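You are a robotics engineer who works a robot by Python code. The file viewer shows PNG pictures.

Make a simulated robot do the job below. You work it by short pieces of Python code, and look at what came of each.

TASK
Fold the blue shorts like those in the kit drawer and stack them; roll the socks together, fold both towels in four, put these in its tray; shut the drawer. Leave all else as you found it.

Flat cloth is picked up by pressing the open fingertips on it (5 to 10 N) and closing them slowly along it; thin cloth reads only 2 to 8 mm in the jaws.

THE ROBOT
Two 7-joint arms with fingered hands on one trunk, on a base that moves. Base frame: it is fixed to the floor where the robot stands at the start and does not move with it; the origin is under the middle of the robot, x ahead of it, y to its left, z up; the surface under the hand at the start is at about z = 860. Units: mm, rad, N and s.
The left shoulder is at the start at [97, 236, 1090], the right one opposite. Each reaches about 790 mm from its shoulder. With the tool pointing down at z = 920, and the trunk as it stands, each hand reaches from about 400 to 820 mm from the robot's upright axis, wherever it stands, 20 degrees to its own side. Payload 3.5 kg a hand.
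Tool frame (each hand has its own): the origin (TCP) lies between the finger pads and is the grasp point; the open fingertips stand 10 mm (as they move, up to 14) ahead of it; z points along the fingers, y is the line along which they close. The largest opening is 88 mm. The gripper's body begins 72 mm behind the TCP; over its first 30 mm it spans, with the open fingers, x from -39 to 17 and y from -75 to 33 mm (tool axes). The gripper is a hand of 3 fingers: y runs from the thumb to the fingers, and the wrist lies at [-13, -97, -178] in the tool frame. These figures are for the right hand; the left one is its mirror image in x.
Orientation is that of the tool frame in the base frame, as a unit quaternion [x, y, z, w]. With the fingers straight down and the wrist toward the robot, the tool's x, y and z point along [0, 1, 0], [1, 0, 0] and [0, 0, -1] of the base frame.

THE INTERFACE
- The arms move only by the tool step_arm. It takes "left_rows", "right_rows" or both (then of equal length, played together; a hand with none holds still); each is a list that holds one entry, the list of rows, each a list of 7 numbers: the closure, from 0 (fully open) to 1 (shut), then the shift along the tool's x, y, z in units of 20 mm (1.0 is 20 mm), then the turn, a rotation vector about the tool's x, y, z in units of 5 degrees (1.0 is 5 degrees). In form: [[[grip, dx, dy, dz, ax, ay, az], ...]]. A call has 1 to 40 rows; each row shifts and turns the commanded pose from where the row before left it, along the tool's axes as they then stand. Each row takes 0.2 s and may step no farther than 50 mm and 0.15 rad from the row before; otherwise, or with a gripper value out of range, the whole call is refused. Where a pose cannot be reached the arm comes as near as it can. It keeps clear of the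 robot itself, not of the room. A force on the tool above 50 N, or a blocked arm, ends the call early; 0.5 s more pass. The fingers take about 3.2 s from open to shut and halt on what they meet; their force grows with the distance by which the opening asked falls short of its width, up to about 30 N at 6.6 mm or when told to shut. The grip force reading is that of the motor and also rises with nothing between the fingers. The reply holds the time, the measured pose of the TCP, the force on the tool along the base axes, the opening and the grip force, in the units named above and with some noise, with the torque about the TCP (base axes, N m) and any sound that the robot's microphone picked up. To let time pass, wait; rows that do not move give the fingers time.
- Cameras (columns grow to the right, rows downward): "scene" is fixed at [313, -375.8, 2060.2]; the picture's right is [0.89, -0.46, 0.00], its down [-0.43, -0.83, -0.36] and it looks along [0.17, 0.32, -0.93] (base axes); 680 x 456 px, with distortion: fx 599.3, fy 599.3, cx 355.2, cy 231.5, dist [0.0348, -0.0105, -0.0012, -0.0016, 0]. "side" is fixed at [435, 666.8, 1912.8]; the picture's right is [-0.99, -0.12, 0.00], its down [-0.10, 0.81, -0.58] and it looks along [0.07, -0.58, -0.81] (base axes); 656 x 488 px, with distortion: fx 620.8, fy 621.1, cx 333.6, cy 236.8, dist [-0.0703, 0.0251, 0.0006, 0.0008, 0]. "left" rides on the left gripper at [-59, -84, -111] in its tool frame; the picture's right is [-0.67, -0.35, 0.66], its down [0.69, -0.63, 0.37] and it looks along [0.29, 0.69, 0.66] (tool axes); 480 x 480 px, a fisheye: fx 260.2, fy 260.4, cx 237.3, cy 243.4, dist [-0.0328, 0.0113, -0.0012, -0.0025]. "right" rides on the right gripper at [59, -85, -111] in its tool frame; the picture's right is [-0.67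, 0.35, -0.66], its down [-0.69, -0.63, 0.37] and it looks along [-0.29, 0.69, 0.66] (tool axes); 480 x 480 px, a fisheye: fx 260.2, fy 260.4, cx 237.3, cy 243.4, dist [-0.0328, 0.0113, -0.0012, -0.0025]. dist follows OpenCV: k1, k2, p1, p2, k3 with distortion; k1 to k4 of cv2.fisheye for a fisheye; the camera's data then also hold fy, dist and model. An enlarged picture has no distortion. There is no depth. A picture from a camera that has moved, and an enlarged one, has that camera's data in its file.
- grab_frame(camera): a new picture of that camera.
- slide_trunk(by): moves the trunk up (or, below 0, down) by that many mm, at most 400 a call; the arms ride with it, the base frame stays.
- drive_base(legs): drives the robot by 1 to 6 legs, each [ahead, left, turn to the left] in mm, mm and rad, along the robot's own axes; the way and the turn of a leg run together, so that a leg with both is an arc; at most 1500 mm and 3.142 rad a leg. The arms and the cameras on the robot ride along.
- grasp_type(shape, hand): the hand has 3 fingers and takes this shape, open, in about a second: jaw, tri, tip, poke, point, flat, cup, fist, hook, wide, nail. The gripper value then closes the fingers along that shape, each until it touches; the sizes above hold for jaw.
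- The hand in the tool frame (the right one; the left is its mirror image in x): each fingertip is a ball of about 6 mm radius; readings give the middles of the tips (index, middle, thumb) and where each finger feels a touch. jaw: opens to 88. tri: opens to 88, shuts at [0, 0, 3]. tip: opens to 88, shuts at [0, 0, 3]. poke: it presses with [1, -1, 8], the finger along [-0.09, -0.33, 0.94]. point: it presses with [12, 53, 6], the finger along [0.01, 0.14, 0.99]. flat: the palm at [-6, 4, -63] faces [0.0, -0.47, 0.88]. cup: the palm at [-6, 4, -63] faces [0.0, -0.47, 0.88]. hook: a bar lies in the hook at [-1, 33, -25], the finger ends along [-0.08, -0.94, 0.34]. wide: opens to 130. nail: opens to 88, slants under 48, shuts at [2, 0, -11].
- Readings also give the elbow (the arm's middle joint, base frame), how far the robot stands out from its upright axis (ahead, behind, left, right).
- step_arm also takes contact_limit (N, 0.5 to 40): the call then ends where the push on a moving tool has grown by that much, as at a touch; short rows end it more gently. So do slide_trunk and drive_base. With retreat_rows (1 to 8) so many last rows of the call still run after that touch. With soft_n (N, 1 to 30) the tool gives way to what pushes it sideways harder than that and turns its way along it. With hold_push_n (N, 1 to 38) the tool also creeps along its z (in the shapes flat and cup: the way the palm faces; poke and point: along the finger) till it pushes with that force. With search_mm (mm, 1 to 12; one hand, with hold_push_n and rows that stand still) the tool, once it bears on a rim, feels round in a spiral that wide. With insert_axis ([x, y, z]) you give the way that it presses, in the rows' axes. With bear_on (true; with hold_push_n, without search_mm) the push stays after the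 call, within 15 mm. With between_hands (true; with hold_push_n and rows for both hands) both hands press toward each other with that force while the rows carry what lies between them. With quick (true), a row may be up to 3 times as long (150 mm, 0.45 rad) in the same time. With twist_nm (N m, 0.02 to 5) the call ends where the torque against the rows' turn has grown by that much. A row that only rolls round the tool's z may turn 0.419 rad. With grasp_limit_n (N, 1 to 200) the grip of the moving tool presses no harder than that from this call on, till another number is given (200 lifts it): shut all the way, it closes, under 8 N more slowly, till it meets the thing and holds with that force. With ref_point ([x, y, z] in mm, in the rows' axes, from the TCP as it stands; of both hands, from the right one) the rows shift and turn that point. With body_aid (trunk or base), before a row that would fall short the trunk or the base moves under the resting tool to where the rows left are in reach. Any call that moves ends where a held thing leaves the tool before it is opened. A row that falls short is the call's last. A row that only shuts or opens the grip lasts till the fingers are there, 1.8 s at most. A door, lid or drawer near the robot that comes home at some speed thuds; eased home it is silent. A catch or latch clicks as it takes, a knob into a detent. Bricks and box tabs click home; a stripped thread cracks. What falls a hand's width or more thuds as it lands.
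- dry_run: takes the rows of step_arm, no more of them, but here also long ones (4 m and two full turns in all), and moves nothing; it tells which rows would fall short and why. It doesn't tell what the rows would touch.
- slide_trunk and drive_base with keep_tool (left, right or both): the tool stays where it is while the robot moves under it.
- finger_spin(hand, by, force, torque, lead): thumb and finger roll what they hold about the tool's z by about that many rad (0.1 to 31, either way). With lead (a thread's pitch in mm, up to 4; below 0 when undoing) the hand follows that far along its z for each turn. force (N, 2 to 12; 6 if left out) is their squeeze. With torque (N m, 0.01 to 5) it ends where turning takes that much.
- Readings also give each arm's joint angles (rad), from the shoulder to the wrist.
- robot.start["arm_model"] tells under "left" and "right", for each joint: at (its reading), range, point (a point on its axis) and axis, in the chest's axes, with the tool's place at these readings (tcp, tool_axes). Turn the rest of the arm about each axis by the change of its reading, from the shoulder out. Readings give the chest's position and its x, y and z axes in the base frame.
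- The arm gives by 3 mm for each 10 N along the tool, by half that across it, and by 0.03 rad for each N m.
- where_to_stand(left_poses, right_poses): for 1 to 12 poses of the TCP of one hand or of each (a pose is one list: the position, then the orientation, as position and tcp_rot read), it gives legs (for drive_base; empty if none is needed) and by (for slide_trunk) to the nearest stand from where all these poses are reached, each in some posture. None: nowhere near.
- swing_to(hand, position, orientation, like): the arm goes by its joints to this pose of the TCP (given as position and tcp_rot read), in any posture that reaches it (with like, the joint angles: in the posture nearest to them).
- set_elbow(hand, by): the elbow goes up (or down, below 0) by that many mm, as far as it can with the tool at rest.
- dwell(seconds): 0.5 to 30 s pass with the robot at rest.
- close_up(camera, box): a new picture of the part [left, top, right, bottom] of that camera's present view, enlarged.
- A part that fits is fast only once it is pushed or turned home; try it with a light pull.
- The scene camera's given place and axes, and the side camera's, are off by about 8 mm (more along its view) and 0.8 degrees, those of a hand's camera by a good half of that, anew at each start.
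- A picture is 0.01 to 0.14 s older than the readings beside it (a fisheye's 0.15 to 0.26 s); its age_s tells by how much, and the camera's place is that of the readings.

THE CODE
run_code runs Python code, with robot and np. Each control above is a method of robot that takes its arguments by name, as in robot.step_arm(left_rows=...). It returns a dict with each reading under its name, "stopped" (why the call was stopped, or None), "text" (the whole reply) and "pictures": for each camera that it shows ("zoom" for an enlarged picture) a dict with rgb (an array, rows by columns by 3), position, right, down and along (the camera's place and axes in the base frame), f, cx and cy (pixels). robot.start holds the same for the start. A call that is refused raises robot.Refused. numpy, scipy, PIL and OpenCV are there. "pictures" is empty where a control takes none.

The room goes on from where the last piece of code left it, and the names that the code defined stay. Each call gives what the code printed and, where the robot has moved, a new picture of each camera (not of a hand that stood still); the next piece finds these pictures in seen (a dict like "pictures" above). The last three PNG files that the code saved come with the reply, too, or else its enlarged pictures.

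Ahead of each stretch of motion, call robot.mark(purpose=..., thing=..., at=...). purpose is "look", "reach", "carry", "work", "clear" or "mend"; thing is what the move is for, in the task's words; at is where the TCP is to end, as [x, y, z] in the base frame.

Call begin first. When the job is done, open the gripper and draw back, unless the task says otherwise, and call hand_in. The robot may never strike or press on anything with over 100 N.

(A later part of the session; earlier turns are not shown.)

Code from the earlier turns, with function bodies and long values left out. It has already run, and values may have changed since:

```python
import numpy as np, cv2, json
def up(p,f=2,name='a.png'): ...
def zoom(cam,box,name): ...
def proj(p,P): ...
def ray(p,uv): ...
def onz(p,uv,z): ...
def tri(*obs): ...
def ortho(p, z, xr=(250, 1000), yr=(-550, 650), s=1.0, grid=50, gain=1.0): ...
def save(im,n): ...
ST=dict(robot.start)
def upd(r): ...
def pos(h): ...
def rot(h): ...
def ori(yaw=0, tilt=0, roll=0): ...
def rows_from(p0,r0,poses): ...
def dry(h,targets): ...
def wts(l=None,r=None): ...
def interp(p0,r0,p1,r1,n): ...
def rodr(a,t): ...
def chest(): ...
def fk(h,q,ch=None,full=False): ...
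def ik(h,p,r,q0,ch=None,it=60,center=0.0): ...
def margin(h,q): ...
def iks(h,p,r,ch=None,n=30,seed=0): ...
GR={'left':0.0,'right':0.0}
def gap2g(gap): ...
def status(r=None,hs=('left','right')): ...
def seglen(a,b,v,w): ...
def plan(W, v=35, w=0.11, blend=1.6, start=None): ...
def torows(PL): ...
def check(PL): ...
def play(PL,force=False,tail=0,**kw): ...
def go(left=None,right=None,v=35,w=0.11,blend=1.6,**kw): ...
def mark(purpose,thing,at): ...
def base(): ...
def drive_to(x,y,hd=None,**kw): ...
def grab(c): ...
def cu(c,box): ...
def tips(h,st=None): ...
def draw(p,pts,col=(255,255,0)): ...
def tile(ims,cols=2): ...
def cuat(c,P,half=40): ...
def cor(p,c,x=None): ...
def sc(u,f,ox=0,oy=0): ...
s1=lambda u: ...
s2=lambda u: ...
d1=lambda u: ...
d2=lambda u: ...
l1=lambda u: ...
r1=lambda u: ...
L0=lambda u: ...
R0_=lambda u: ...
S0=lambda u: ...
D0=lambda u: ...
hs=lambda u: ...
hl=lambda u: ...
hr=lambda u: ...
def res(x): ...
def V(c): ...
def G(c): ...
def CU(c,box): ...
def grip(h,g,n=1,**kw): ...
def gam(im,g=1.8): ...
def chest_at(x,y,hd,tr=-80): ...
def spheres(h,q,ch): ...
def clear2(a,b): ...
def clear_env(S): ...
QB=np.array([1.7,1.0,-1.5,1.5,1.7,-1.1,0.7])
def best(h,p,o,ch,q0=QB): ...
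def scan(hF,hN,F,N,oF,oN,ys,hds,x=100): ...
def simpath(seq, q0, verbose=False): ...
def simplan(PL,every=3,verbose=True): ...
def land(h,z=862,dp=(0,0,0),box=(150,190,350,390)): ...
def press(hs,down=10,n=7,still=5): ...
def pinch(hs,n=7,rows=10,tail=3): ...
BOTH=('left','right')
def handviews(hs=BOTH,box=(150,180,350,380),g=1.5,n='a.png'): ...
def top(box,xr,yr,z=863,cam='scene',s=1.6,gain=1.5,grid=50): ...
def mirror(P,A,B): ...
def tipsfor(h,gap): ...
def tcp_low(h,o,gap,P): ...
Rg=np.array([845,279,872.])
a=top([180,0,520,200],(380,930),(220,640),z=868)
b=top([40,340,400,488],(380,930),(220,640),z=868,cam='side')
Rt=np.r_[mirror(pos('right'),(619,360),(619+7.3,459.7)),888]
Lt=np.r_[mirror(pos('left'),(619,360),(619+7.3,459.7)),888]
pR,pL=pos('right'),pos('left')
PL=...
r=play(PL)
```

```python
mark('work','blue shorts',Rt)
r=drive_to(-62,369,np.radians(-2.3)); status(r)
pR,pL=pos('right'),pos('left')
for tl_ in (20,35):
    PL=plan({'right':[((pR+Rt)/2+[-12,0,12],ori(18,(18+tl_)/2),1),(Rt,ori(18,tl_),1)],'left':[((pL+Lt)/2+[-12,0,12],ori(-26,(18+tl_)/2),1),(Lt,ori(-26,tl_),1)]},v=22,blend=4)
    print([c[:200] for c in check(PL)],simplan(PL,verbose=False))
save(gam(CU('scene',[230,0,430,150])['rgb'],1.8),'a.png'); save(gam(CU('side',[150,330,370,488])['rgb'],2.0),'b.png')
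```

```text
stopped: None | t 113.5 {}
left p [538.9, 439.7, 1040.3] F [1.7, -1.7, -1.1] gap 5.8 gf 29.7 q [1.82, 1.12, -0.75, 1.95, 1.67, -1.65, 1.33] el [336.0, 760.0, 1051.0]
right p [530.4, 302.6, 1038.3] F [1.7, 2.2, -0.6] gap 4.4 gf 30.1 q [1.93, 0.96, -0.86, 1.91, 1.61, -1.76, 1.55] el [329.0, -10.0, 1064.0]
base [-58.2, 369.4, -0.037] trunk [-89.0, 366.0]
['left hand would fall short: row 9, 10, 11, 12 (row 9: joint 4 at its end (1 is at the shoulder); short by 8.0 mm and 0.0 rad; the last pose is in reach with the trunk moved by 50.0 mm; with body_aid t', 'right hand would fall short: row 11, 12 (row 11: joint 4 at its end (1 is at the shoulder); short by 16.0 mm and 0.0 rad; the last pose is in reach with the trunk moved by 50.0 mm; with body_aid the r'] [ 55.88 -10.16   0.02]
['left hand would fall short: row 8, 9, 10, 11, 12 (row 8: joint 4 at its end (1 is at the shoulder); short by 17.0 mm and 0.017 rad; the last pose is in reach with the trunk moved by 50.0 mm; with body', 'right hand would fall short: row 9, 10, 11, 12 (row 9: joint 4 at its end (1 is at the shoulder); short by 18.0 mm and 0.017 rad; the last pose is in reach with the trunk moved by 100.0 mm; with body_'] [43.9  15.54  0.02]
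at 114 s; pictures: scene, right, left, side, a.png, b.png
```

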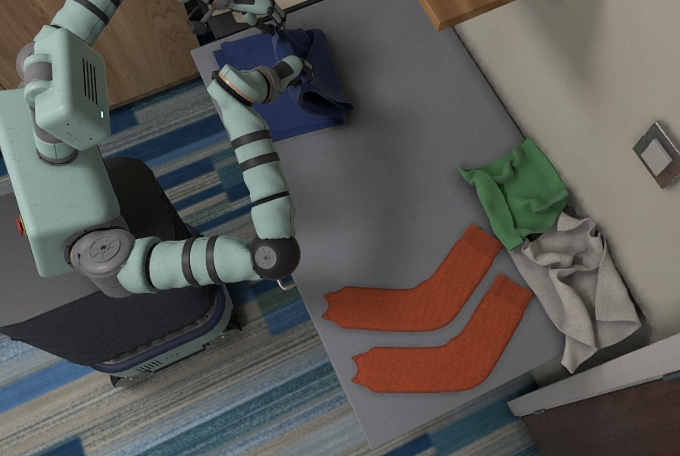

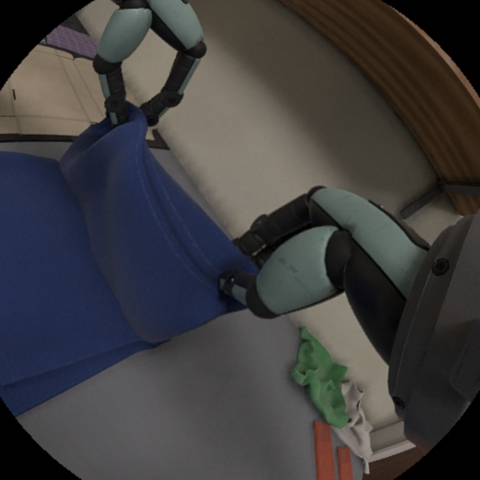

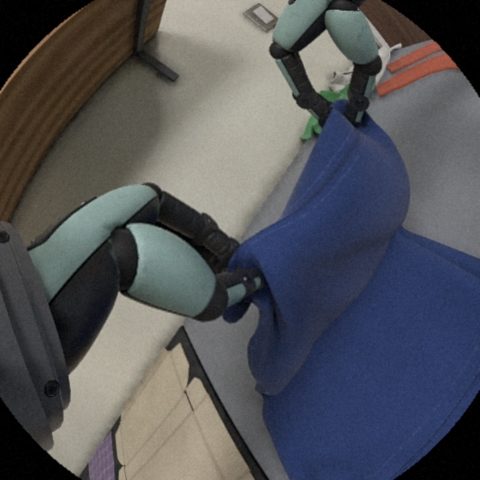

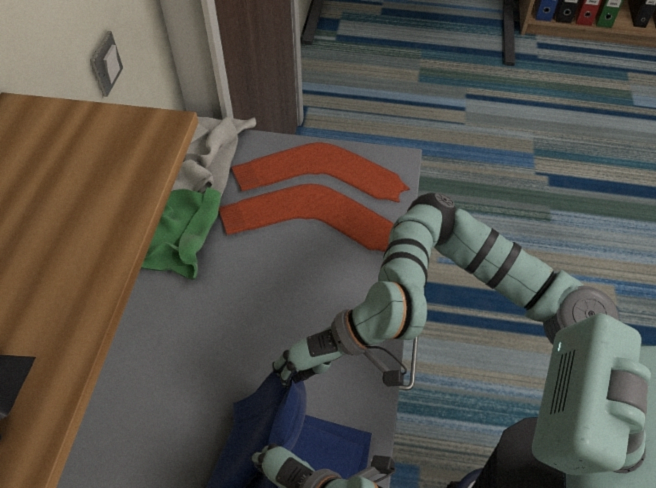

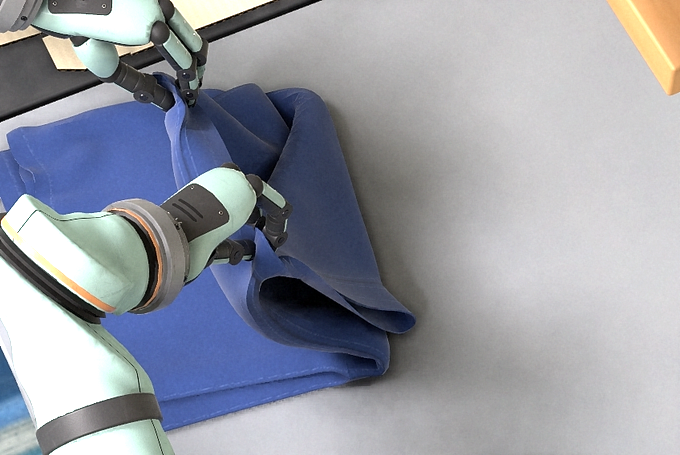

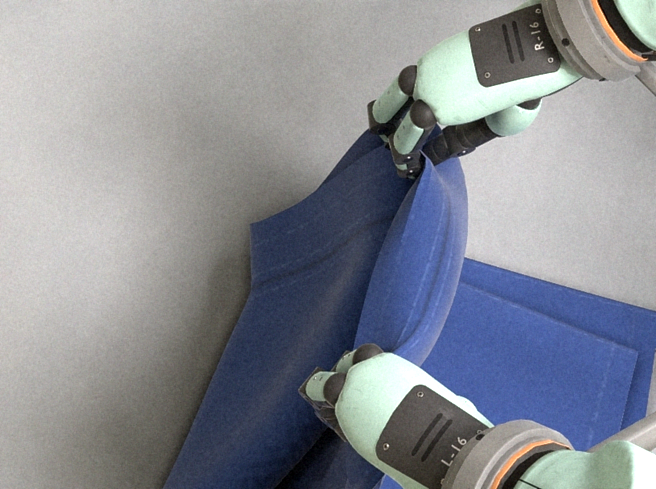

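```python
for tl_ in (8,3,-3):
    PL=plan({'right':[((pR+Rt)/2+[-12,0,12],ori(18,(12+tl_)/2),1),(Rt,ori(18,tl_),1)],'left':[((pL+Lt)/2+[-12,0,12],ori(-24,(12+tl_)/2),1),(Lt,ori(-22,tl_),1)]},v=22,blend=4)
    c=check(PL); print(tl_,[x[:160] for x in c],simplan(PL,verbose=False))
    if c==['every row is in reach']: break
mark('work','blue shorts',Rt)
r=play(PL); status(r)
save(top([180,0,420,170],(310,720),(220,640),z=872,s=2),'a.png'); handviews(box=(100,130,400,430),n='b.png')
```

```text
8 ['every row is in reach'] [45.8   1.35  0.02]
stopped: None | t 118.0 {"left joints allow a turn about the tool's z of": [2.269, 0.0], "right joints allow a turn about the tool's z of": [0.698, -2.443]}
left p [400.0, 449.0, 887.7] F [-0.4, -1.3, 1.7] gap 5.8 gf 29.8 q [1.2, 0.68, -0.36, 2.52, 2.08, -2.84, 2.24] el [331.0, 708.0, 854.1]
right p [387.4, 312.4, 887.4] F [1.3, 2.6, 1.1] gap 4.4 gf 29.7 q [1.86, 0.98, -1.12, 2.47, 1.62, -1.92, 2.17] el [330.0, -17.0, 1041.0]
base [-58.1, 369.4, -0.037] trunk [-89.0, 366.0]
at 118 s; pictures: scene, right, left, side, a.png, b.png
```

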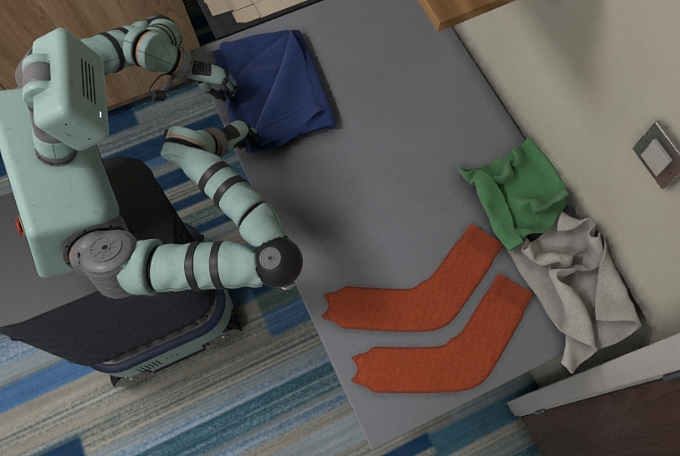

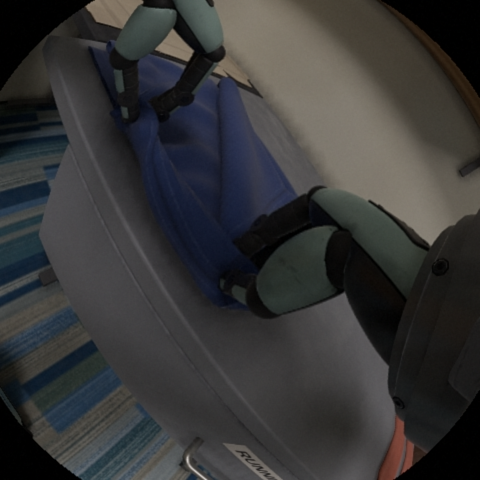

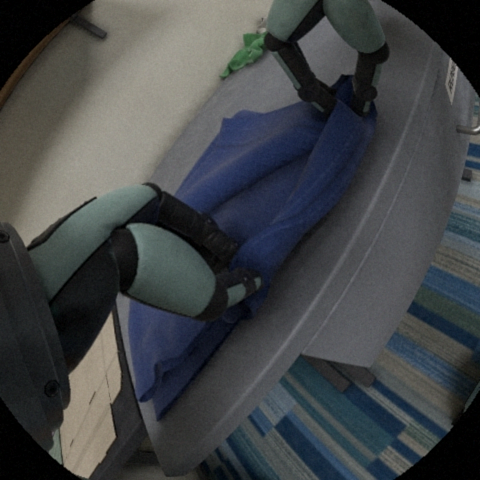

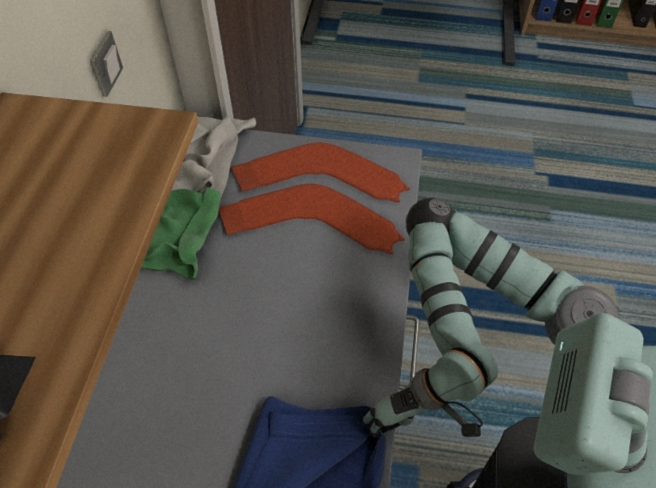

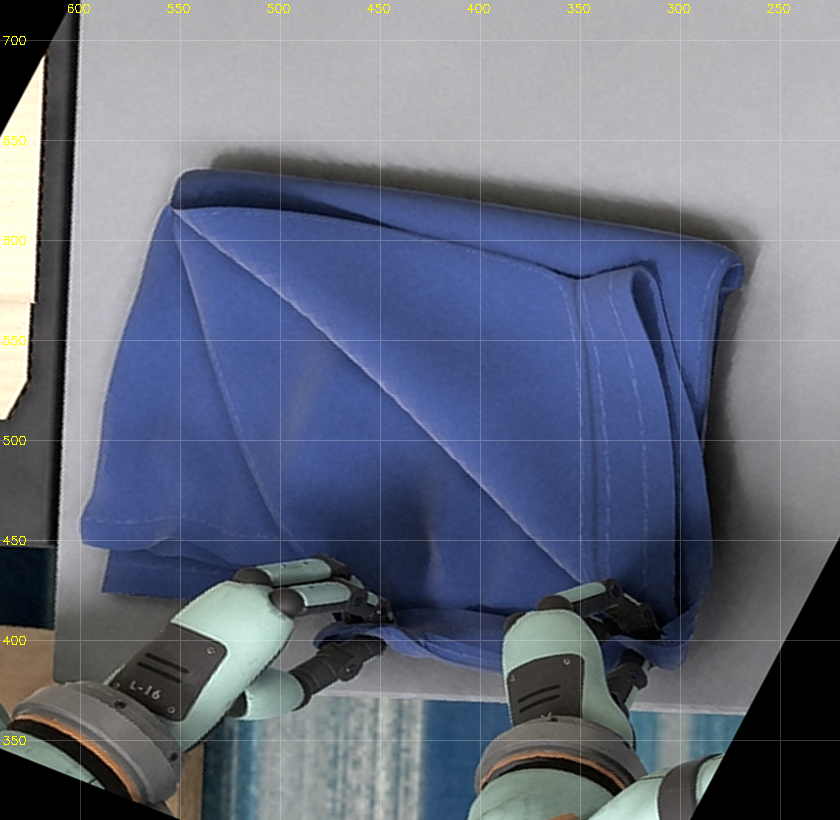

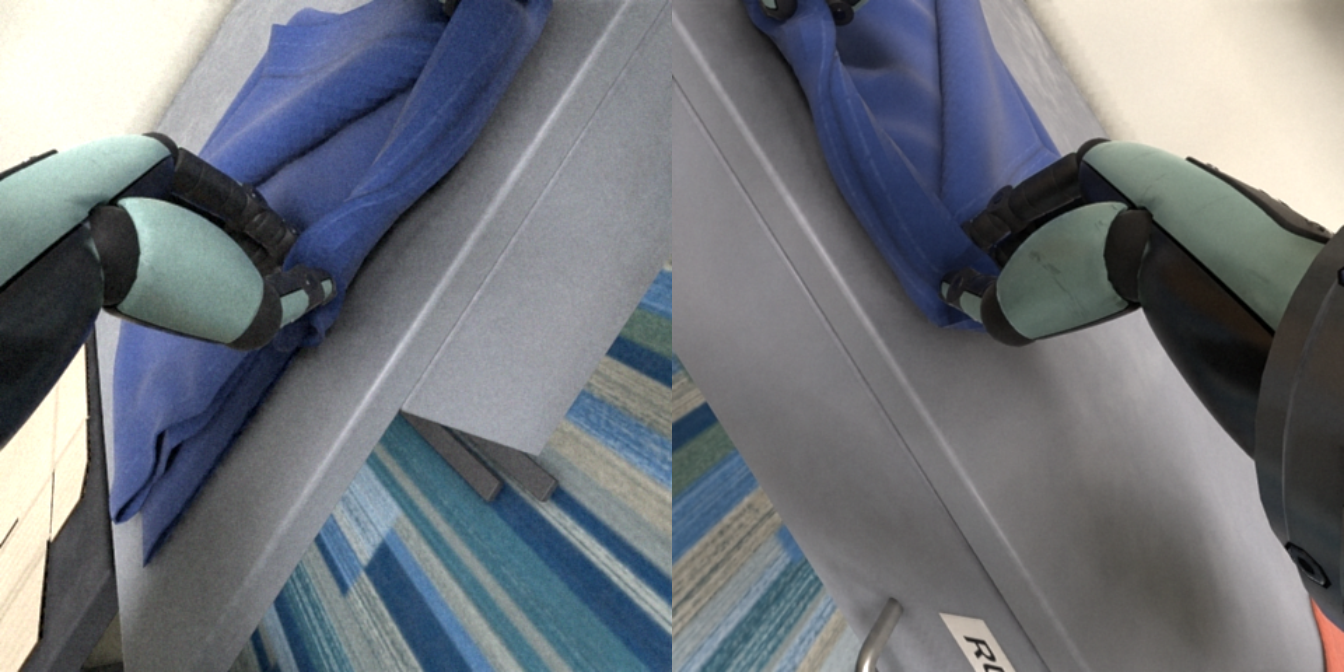

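```python
def grips(gl=None,gr=None,n=1,**kw):
    d={h:g for h,g in(('left',gl),('right',gr)) if g is not None}
    r=upd(robot.step_arm(**{h+'_rows':[[[float(g),0,0,0,0,0,0]]*n] for h,g in d.items()},**kw)); GR.update(d); return r
mark('clear','blue shorts',[300,380,888])
g=gap2g(40); r=grips(g,g)
r=drive_to(-150,373); status(r)
a=top([180,0,420,170],(310,680),(230,620),z=876,s=1.8); b=top([200,360,420,488],(310,680),(230,620),z=876,cam='side',s=1.8,gain=1.8)
save(np.hstack([a,b]),'a.png'); handviews(box=(100,60,400,360),n='b.png')
```

```text
stopped: None | t 121.4 {}
left p [308.4, 452.6, 886.5] F [-0.5, -0.1, -0.5] gap 40.8 gf 0.1 q [1.2, 0.68, -0.37, 2.52, 2.07, -2.84, 2.24] el [239.0, 712.0, 854.0]
right p [295.6, 316.3, 886.8] F [0.5, 0.2, 1.1] gap 40.5 gf 0.1 q [1.86, 0.98, -1.12, 2.47, 1.62, -1.92, 2.17] el [238.0, -14.0, 1040.0]
base [-150.1, 371.7, -0.037] trunk [-89.0, 365.0]
at 121 s; pictures: scene, right, left, side, a.png, b.png
```

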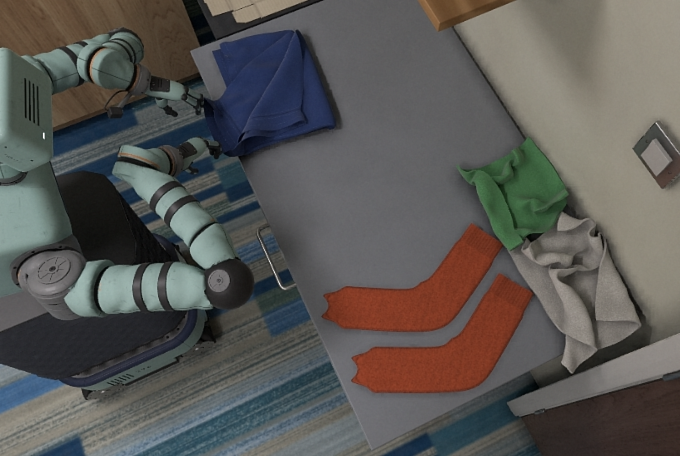

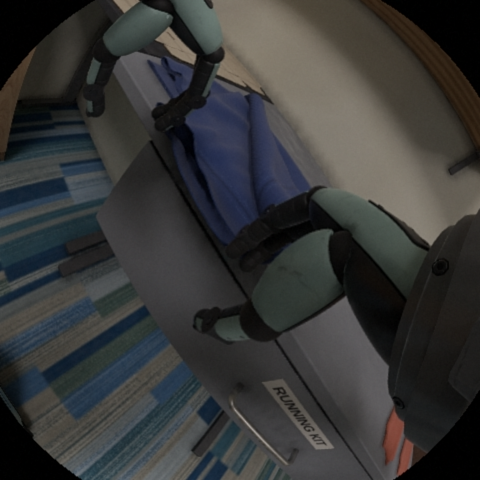

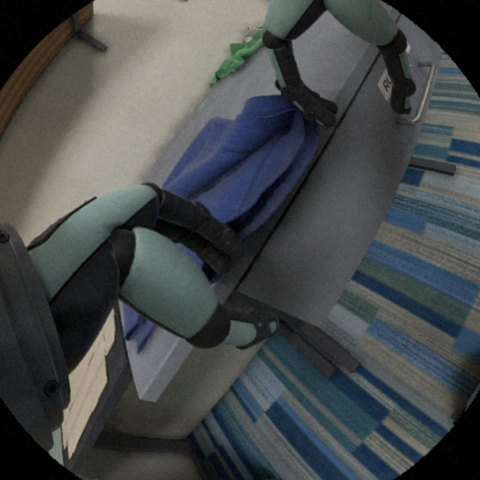

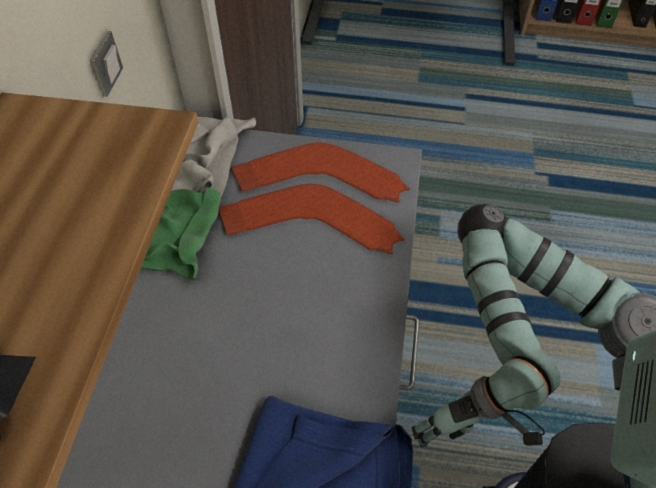

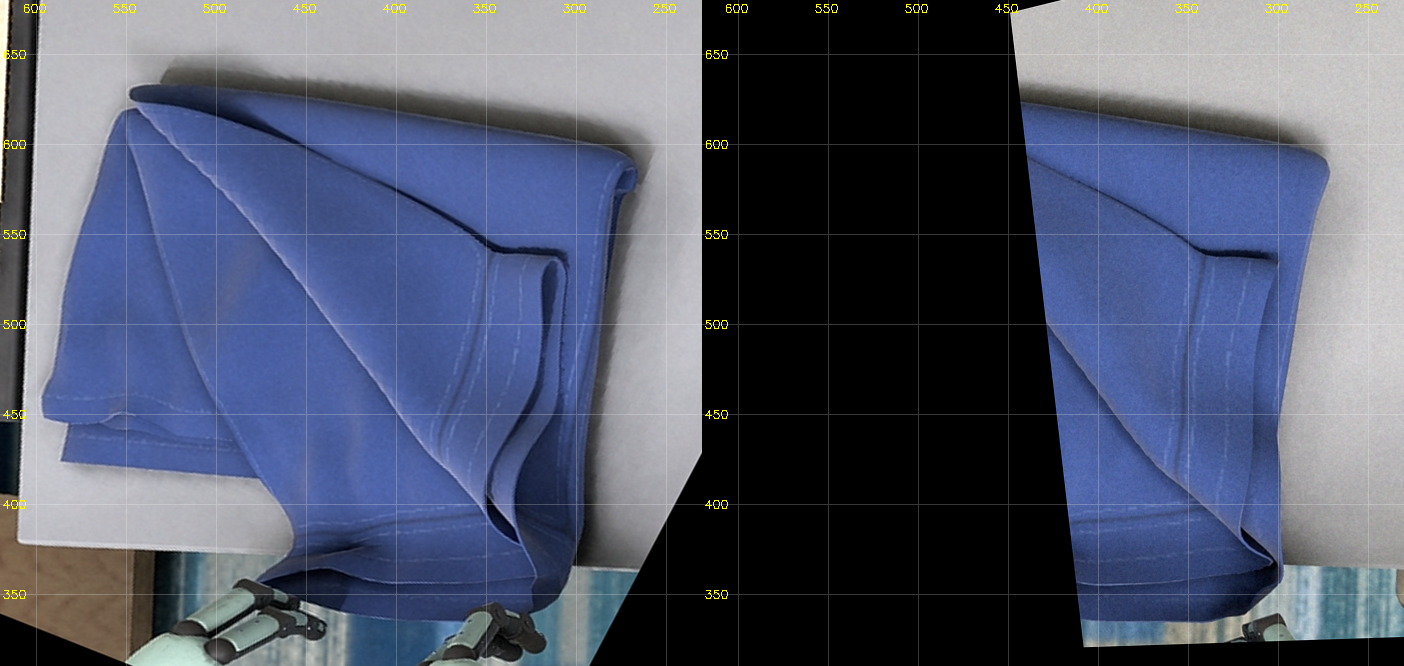

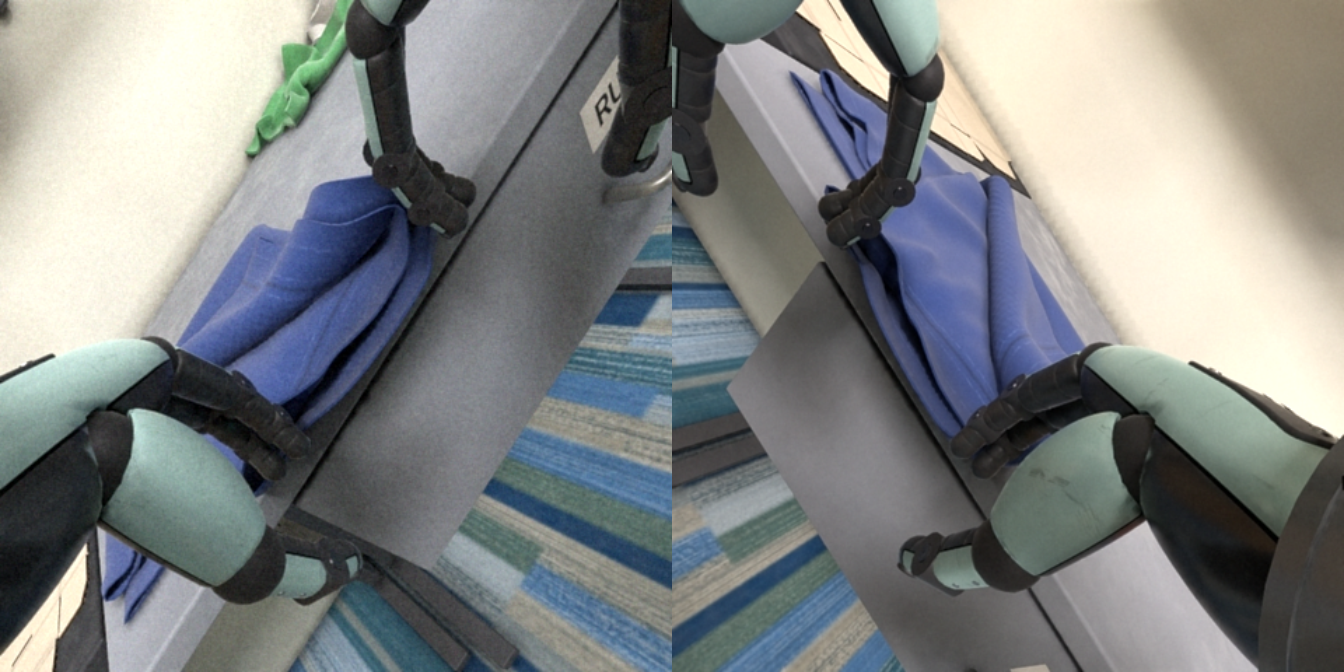

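```python
d=np.array([-0.665,0.747,0]); oR=ori(42); g=gap2g(36); Ra=np.array([540,303,883.])
PL=plan({'right':[((330,312,935),ori(22),g),(Ra+[-15,0,50],oR,g),(Ra,oR,g)],'left':[((320,480,930),ori(-22,5),g),((350,620,965),ori(-25,5),g),((360,680,975),ori(-25,5),g)]},v=30,blend=2)
print(check(PL),simplan(PL,verbose=False))
mark('mend','blue shorts',Ra)
r=play(PL,tail=2); status(r); handviews(['right'],box=(110,170,350,410),g=1.8)
```

```text
['every row is in reach'] [50.39 70.97  0.02]
stopped: None | t 125.1 {'left_mean force': [-0.39, 0.66, 0.68], 'right_mean force': [-1.22, -0.02, 1.94], "left joints allow a turn about the tool's z of": [1.047, -1.396], "right joints allow a turn about the tool's z of": [1.92, -0.873]}
left p [359.5, 680.0, 975.2] F [-0.5, 0.9, 0.8] gap 34.0 gf 0.1 q [0.92, 1.14, 0.4, 2.1, 2.28, -2.4, 1.2] el [148.0, 848.0, 905.0]
right p [539.3, 303.9, 883.3] F [-1.2, -0.2, 1.8] gap 35.4 gf 0.0 q [1.69, 0.68, -0.81, 1.26, 1.7, -1.51, 0.53] el [266.0, 49.0, 974.0]
base [-150.0, 371.7, -0.037] trunk [-89.0, 365.0]
at 125 s; pictures: scene, right, left, side, a.png
```

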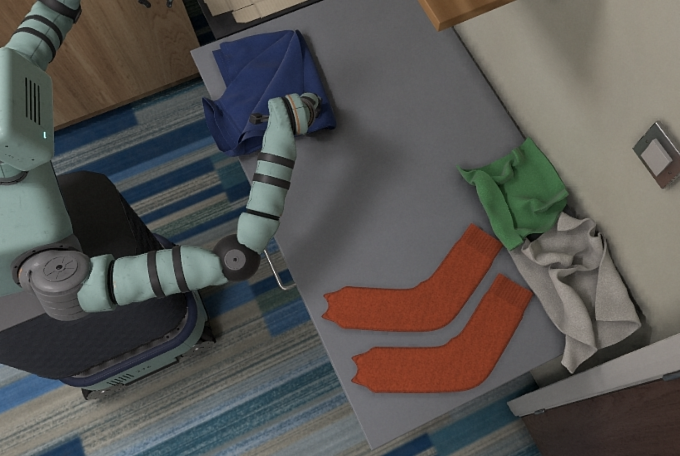

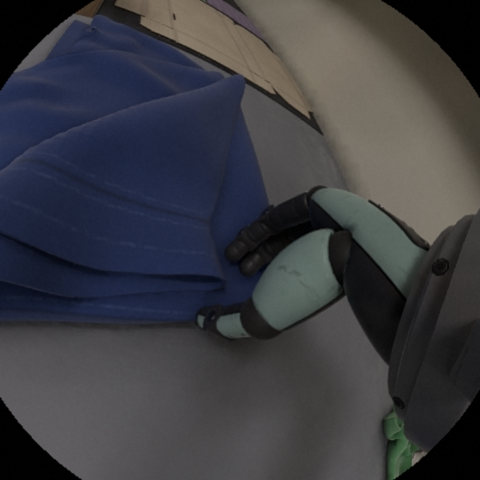

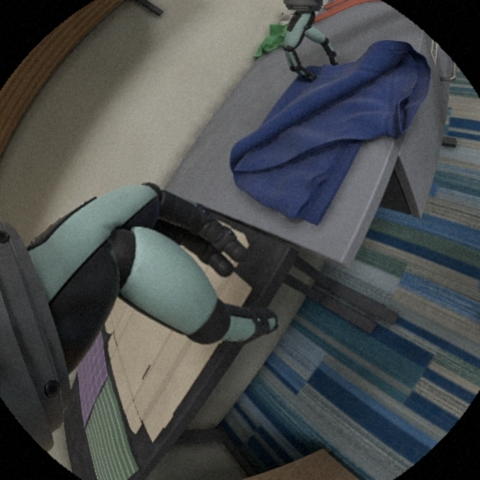

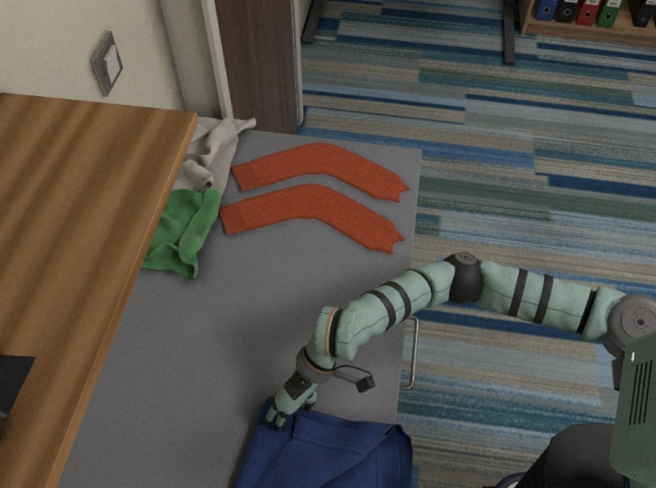

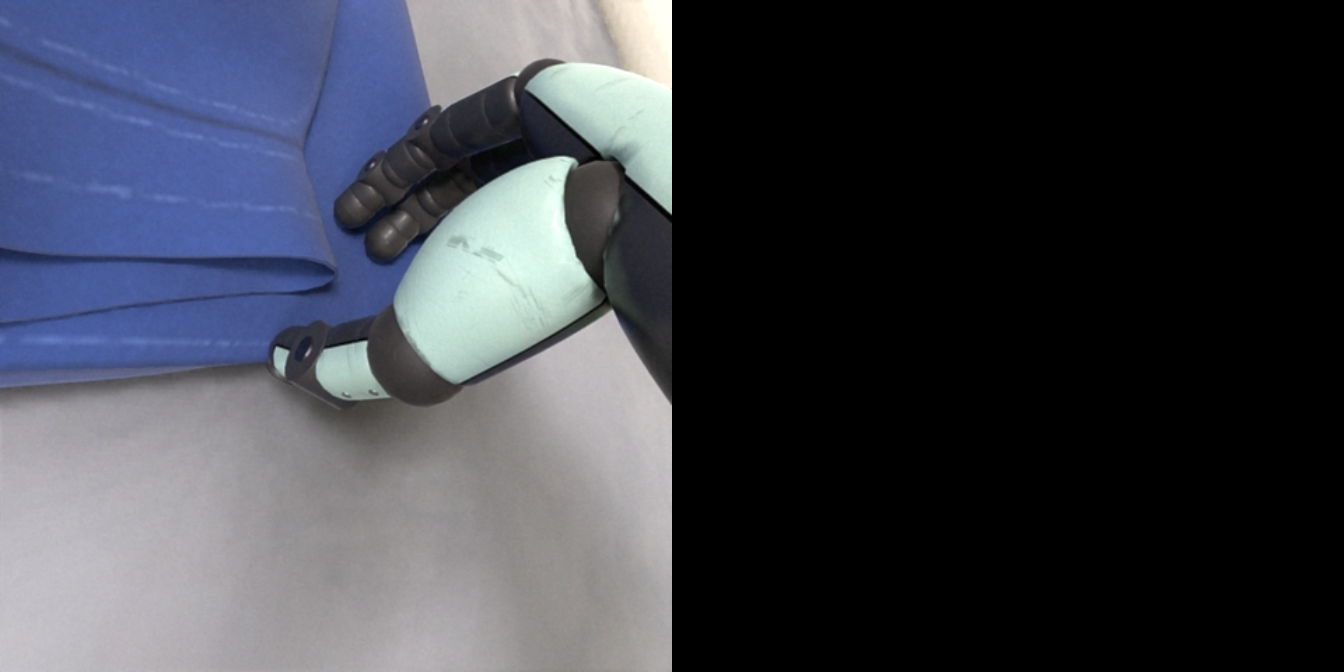

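```python
mark('mend','blue shorts',Ra+d*22)
r=go(right=[(pos('right')+d*8+[0,0,2.2],oR,g),(pos('right')+d*22+[0,0,1.5],oR,g)],v=8)
r=pinch(['right'],0,6,2); status(r,['right']); print(ST['right_fingertips']); handviews(['right'],box=(110,170,350,410),g=1.8)
```

```text
stopped: None | t 129.4 {'left_mean force': [-0.46, 0.9, 0.85], 'right_mean force': [-0.14, -0.37, 0.61], "right joints allow a turn about the tool's z of": [2.094, -0.873]}
right p [525.1, 319.6, 884.8] F [0.0, -0.3, 0.5] gap 6.8 gf 30.4 q [1.7, 0.68, -0.83, 1.33, 1.69, -1.52, 0.61] el [266.0, 50.0, 974.0]
base [-150.0, 371.7, -0.037] trunk [-89.0, 365.0]
[[5.3, 10.2, 3.4], [-8.0, 6.1, 1.3], [2.7, -0.1, -1.3]]
at 129 s; pictures: scene, right, side, a.png
```

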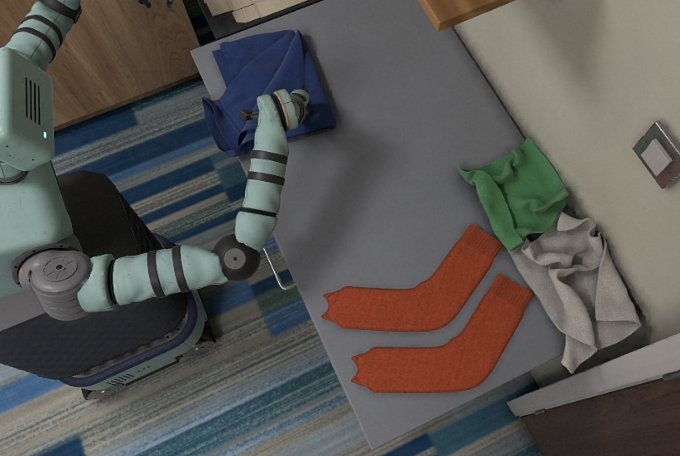

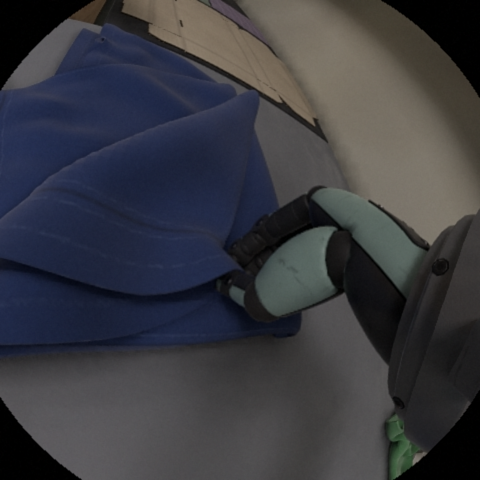

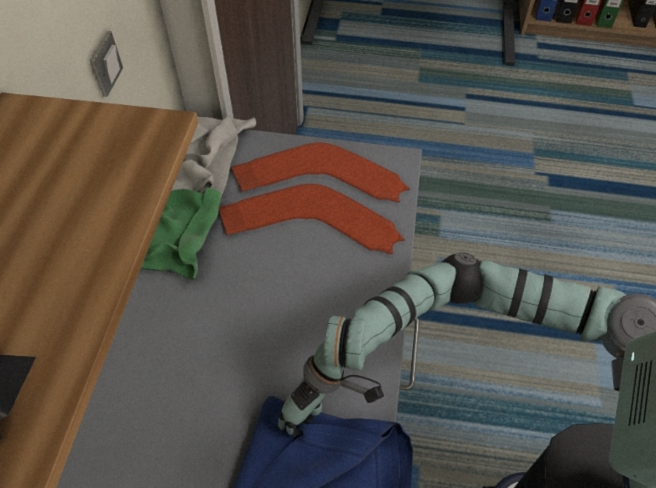

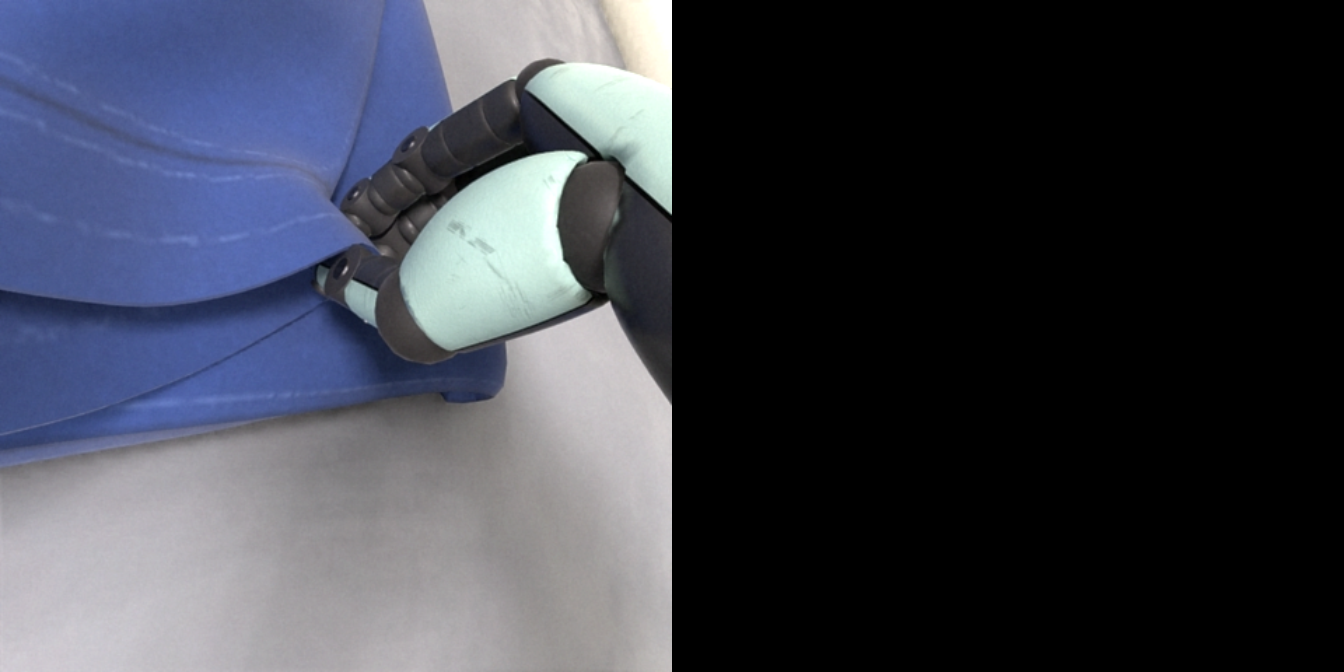

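```python
Rt=np.array([362,470,890.])
PL=plan({'right':[((500,345,945),ori(42,0,-10),1),((440,405,965),ori(42,0,-28),1),(Rt,ori(42,0,-45),1)]},v=20,blend=3.5)
print(check(PL),simplan(PL,verbose=False))
mark('mend','blue shorts',Rt)
r=play(PL); status(r,['right'])
save(top([180,0,420,170],(310,680),(230,620),z=874,s=1.8),'a.png')
```

```text
['every row is in reach'] [105.31  76.06   0.66]
stopped: None | t 133.0 {"right joints allow a turn about the tool's z of": [0.349, -1.745]}
right p [361.4, 469.4, 889.5] F [3.5, -1.3, 2.8] gap 2.4 gf 30.0 q [2.16, 0.27, -1.4, 1.74, 1.6, -2.17, 1.61] el [263.0, 210.0, 1065.0]
base [-150.0, 371.7, -0.039] trunk [-89.0, 365.0]
at 133 s; pictures: scene, right, side, a.png
```

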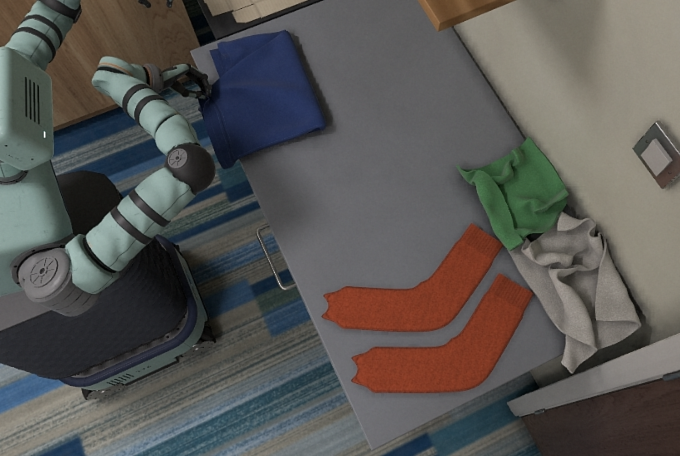

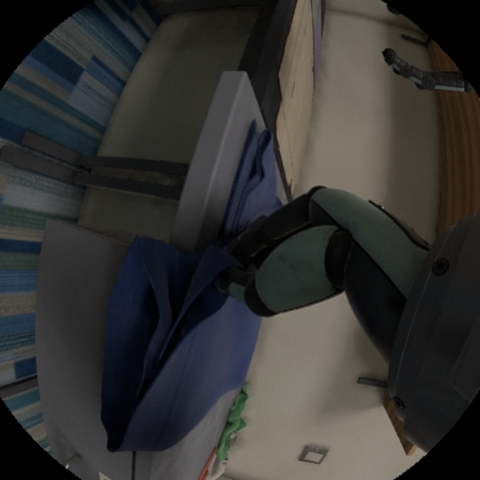

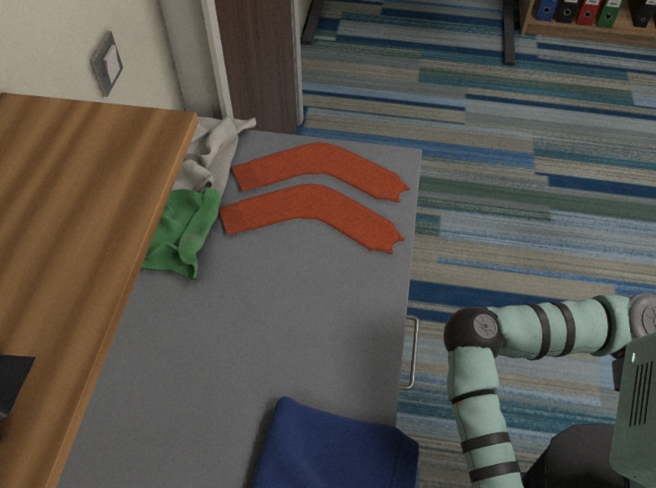

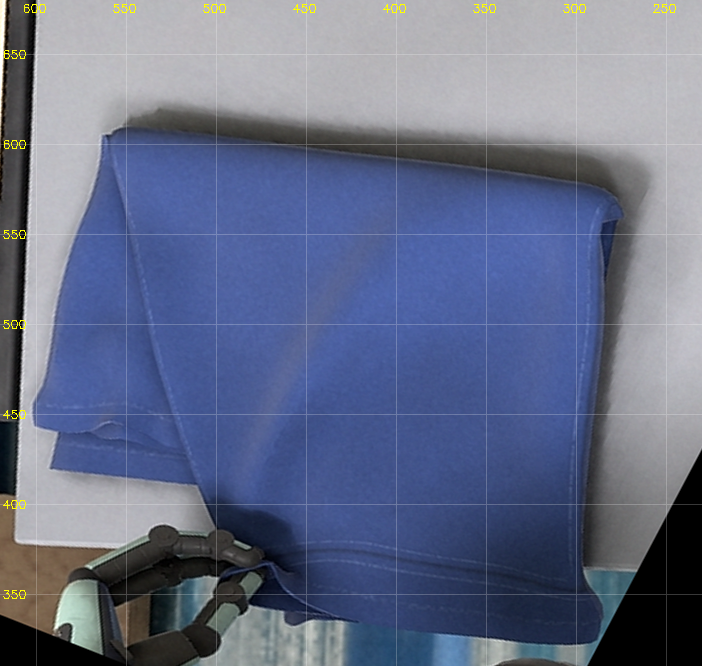

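```python
zr=CU('right',[60,190,330,460]); lp=G('left')
edge=[np.array([355.5+0.0396*y,y,z]) for y in range(280,500,20) for z in(860,830)]
save(tile([cv2.resize(draw(dict(zr,rgb=gam(zr['rgb'],2.3)),edge),None,fx=1.4,fy=1.4),cv2.resize(draw(dict(lp,rgb=gam(lp['rgb'],1.4)),edge),None,fx=1.4,fy=1.4)]),'a.png')
```

```text
at 135 s; pictures: a.png
```

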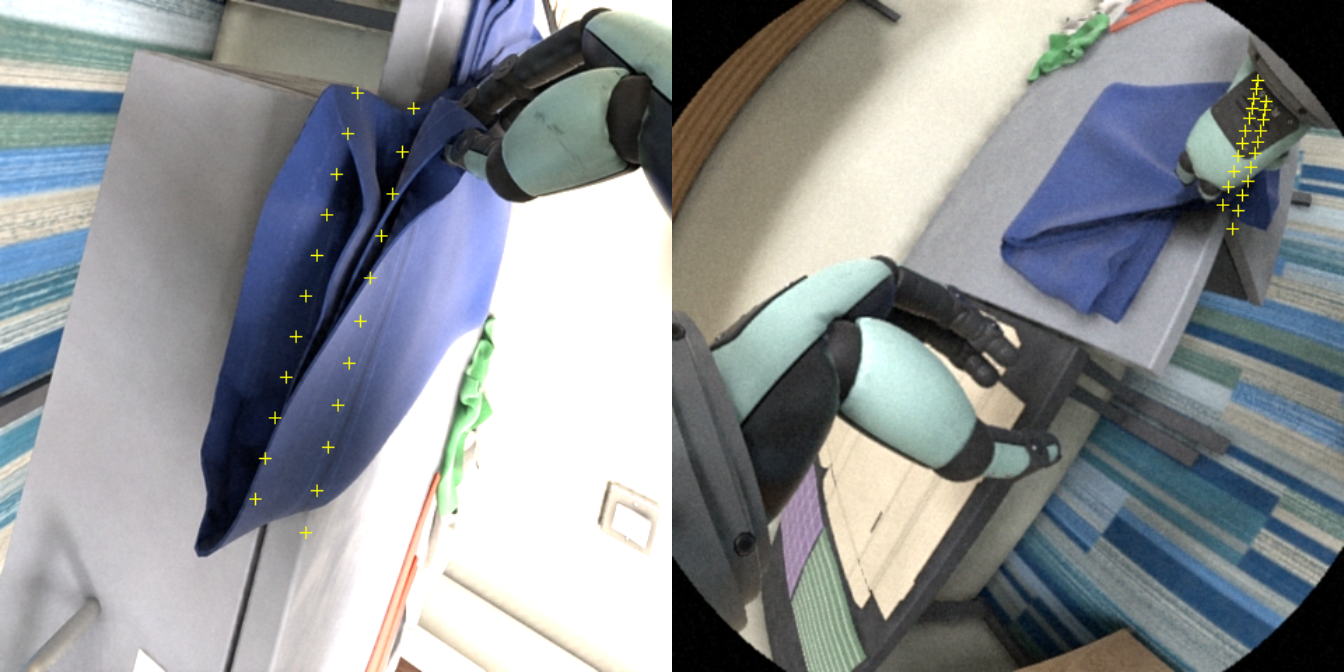

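```python
mark('clear','blue shorts',[300,500,930])
g=gap2g(34); r=grip('right',g)
r=go(right=[((335,495,892),rot('right'),g),((300,470,950),ori(42,0,-20),g)],v=22); status(r)
save(top([180,0,420,170],(310,680),(230,620),z=874,s=1.8),'a.png')
def tryseq(h,ch,T,q0):
    q=np.array(q0); o=[]
    for p,r_ in T:
        q,e=ik(h,p,r_,q,ch,80,0.15); o.append((int(round(e)),round(margin(h,q),2),round(float(q[3]),2)))
    return o,q
QH=np.array([0.58,0.71,-0.87,1.35,-1.3,-1.1,2.74])
for (x,y,hd) in [(60,740,-45),(60,740,-55),(60,740,-65),(100,735,-55),(20,740,-55)]:
    ch=chest_at(x,y,hd); print((x,y,hd))
    for yw,tl_ in((-2,65),(-25,65),(-25,50)):
        print('  handle',yw,tl_,tryseq('right',ch,[((335-dd,125+0.04*dd,748),ori(yw,tl_)) for dd in(0,200,400)],[0.9,1.0,-1.0,1.6,0.5,-1,1.2])[0])
    print('  pick R',tryseq('right',ch,[((562,312,872),ori(-7,-8)),((520,320,1130),ori(-7,0))],QB)[0],'L',tryseq('left',ch,[((588,528,872),ori(-7,-8)),((546,536,1130),ori(-7,0))],QB)[0])
    print('  place R',tryseq('right',ch,[((90,400,1000),ori(-94,0)),((80,160,750),ori(-94,0,10))],QB)[0],'L',tryseq('left',ch,[((308,386,1000),ori(-94,0)),((298,146,750),ori(-94,0,10))],QB)[0])
```

```text
stopped: None | t 137.7 {"right joints allow a turn about the tool's z of": [1.047, -1.92]}
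left p [359.6, 679.9, 975.2] F [-0.2, 1.1, -0.4] gap 34.0 gf 0.1 q [0.92, 1.14, 0.39, 2.1, 2.29, -2.4, 1.2] el [149.0, 848.0, 905.0]
right p [299.3, 469.2, 949.6] F [1.4, 1.2, -0.4] gap 33.7 gf 0.0 q [2.18, 0.44, -1.12, 1.9, 1.84, -2.06, 1.7] el [266.0, 162.9, 1089.0]
base [-150.0, 371.7, -0.037] trunk [-89.0, 365.0]
(60, 740, -45)
  handle -2 65 [(0, 1.01, 1.51), (0, 0.87, 1.65), (0, 0.78, 1.34)]
  handle -25 65 [(0, 0.74, 1.77), (0, 0.57, 1.94), (0, 0.77, 1.68)]
  handle -25 50 [(0, 0.61, 1.9), (0, 0.44, 2.07), (0, 0.57, 1.81)]
  pick R [(0, 0.88, 1.1), (0, 0.7, 0.94)] L [(0, 0.37, 2.15), (0, 0.05, 1.8)]
  place R [(94, 0.02, 2.49), (0, 0.02, 2.49)] L [(0, 0.52, 1.99), (0, 0.28, 0.73)]
(60, 740, -55)
  handle -2 65 [(0, 1.15, 1.35), (0, 0.92, 1.59), (0, 1.03, 1.37)]
  handle -25 65 [(0, 0.82, 1.63), (0, 0.62, 1.89), (0, 0.8, 1.71)]
  handle -25 50 [(0, 0.75, 1.76), (0, 0.49, 2.02), (0, 0.67, 1.84)]
  pick R [(0, 0.48, 0.62), (0, 0.28, 0.32)] L [(0, 0.21, 2.3), (7, 0.02, 1.94)]
  place R [(42, 0.02, 2.49), (0, 0.1, 2.41)] L [(0, 0.35, 2.16), (0, 0.62, 1.15)]
(60, 740, -65)
  handle -2 65 [(0, 0.99, 1.12), (0, 1.02, 1.49), (0, 1.15, 1.36)]
  handle -25 65 [(0, 0.7, 1.44), (0, 0.72, 1.8), (0, 0.81, 1.7)]
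  handle -25 50 [(0, 0.94, 1.57), (0, 0.58, 1.93), (0, 0.69, 1.83)]
  pick R [(43, 0.05, 0.09), (41, 0.32, 0.35)] L [(0, 0.09, 2.42), (58, 0.02, 2.05)]
  place R [(1, 0.02, 2.49), (0, 0.25, 2.27)] L [(0, 0.2, 2.31), (0, 0.92, 1.45)]
(100, 735, -55)
  handle -2 65 [(0, 1.06, 1.46), (0, 0.91, 1.6), (0, 0.98, 1.29)]
  handle -25 65 [(0, 0.79, 1.73), (0, 0.61, 1.9), (0, 0.86, 1.64)]
  handle -25 50 [(0, 0.65, 1.86), (0, 0.48, 2.03), (0, 0.66, 1.76)]
  pick R [(0, 0.69, 1.04), (0, 0.65, 0.88)] L [(0, 0.1, 2.42), (28, 0.02, 2.02)]
  place R [(74, 0.02, 2.49), (0, 0.04, 2.48)] L [(0, 0.34, 2.17), (0, 0.55, 1.15)]
(20, 740, -55)
  handle -2 65 [(0, 1.07, 1.25), (0, 0.92, 1.59), (0, 1.05, 1.46)]
  handle -25 65 [(0, 0.74, 1.52), (0, 0.63, 1.88), (0, 0.72, 1.79)]
  handle -25 50 [(0, 0.85, 1.66), (0, 0.5, 2.01), (0, 0.6, 1.91)]
  pick R [(31, 0.02, 0.05), (35, 0.32, 0.35)] L [(0, 0.32, 2.19), (0, 0.02, 1.86)]
  place R [(29, 0.02, 2.49), (0, 0.17, 2.35)] L [(0, 0.37, 2.15), (0, 0.7, 1.16)]
at 138 s; pictures: scene, right, side, a.png
```

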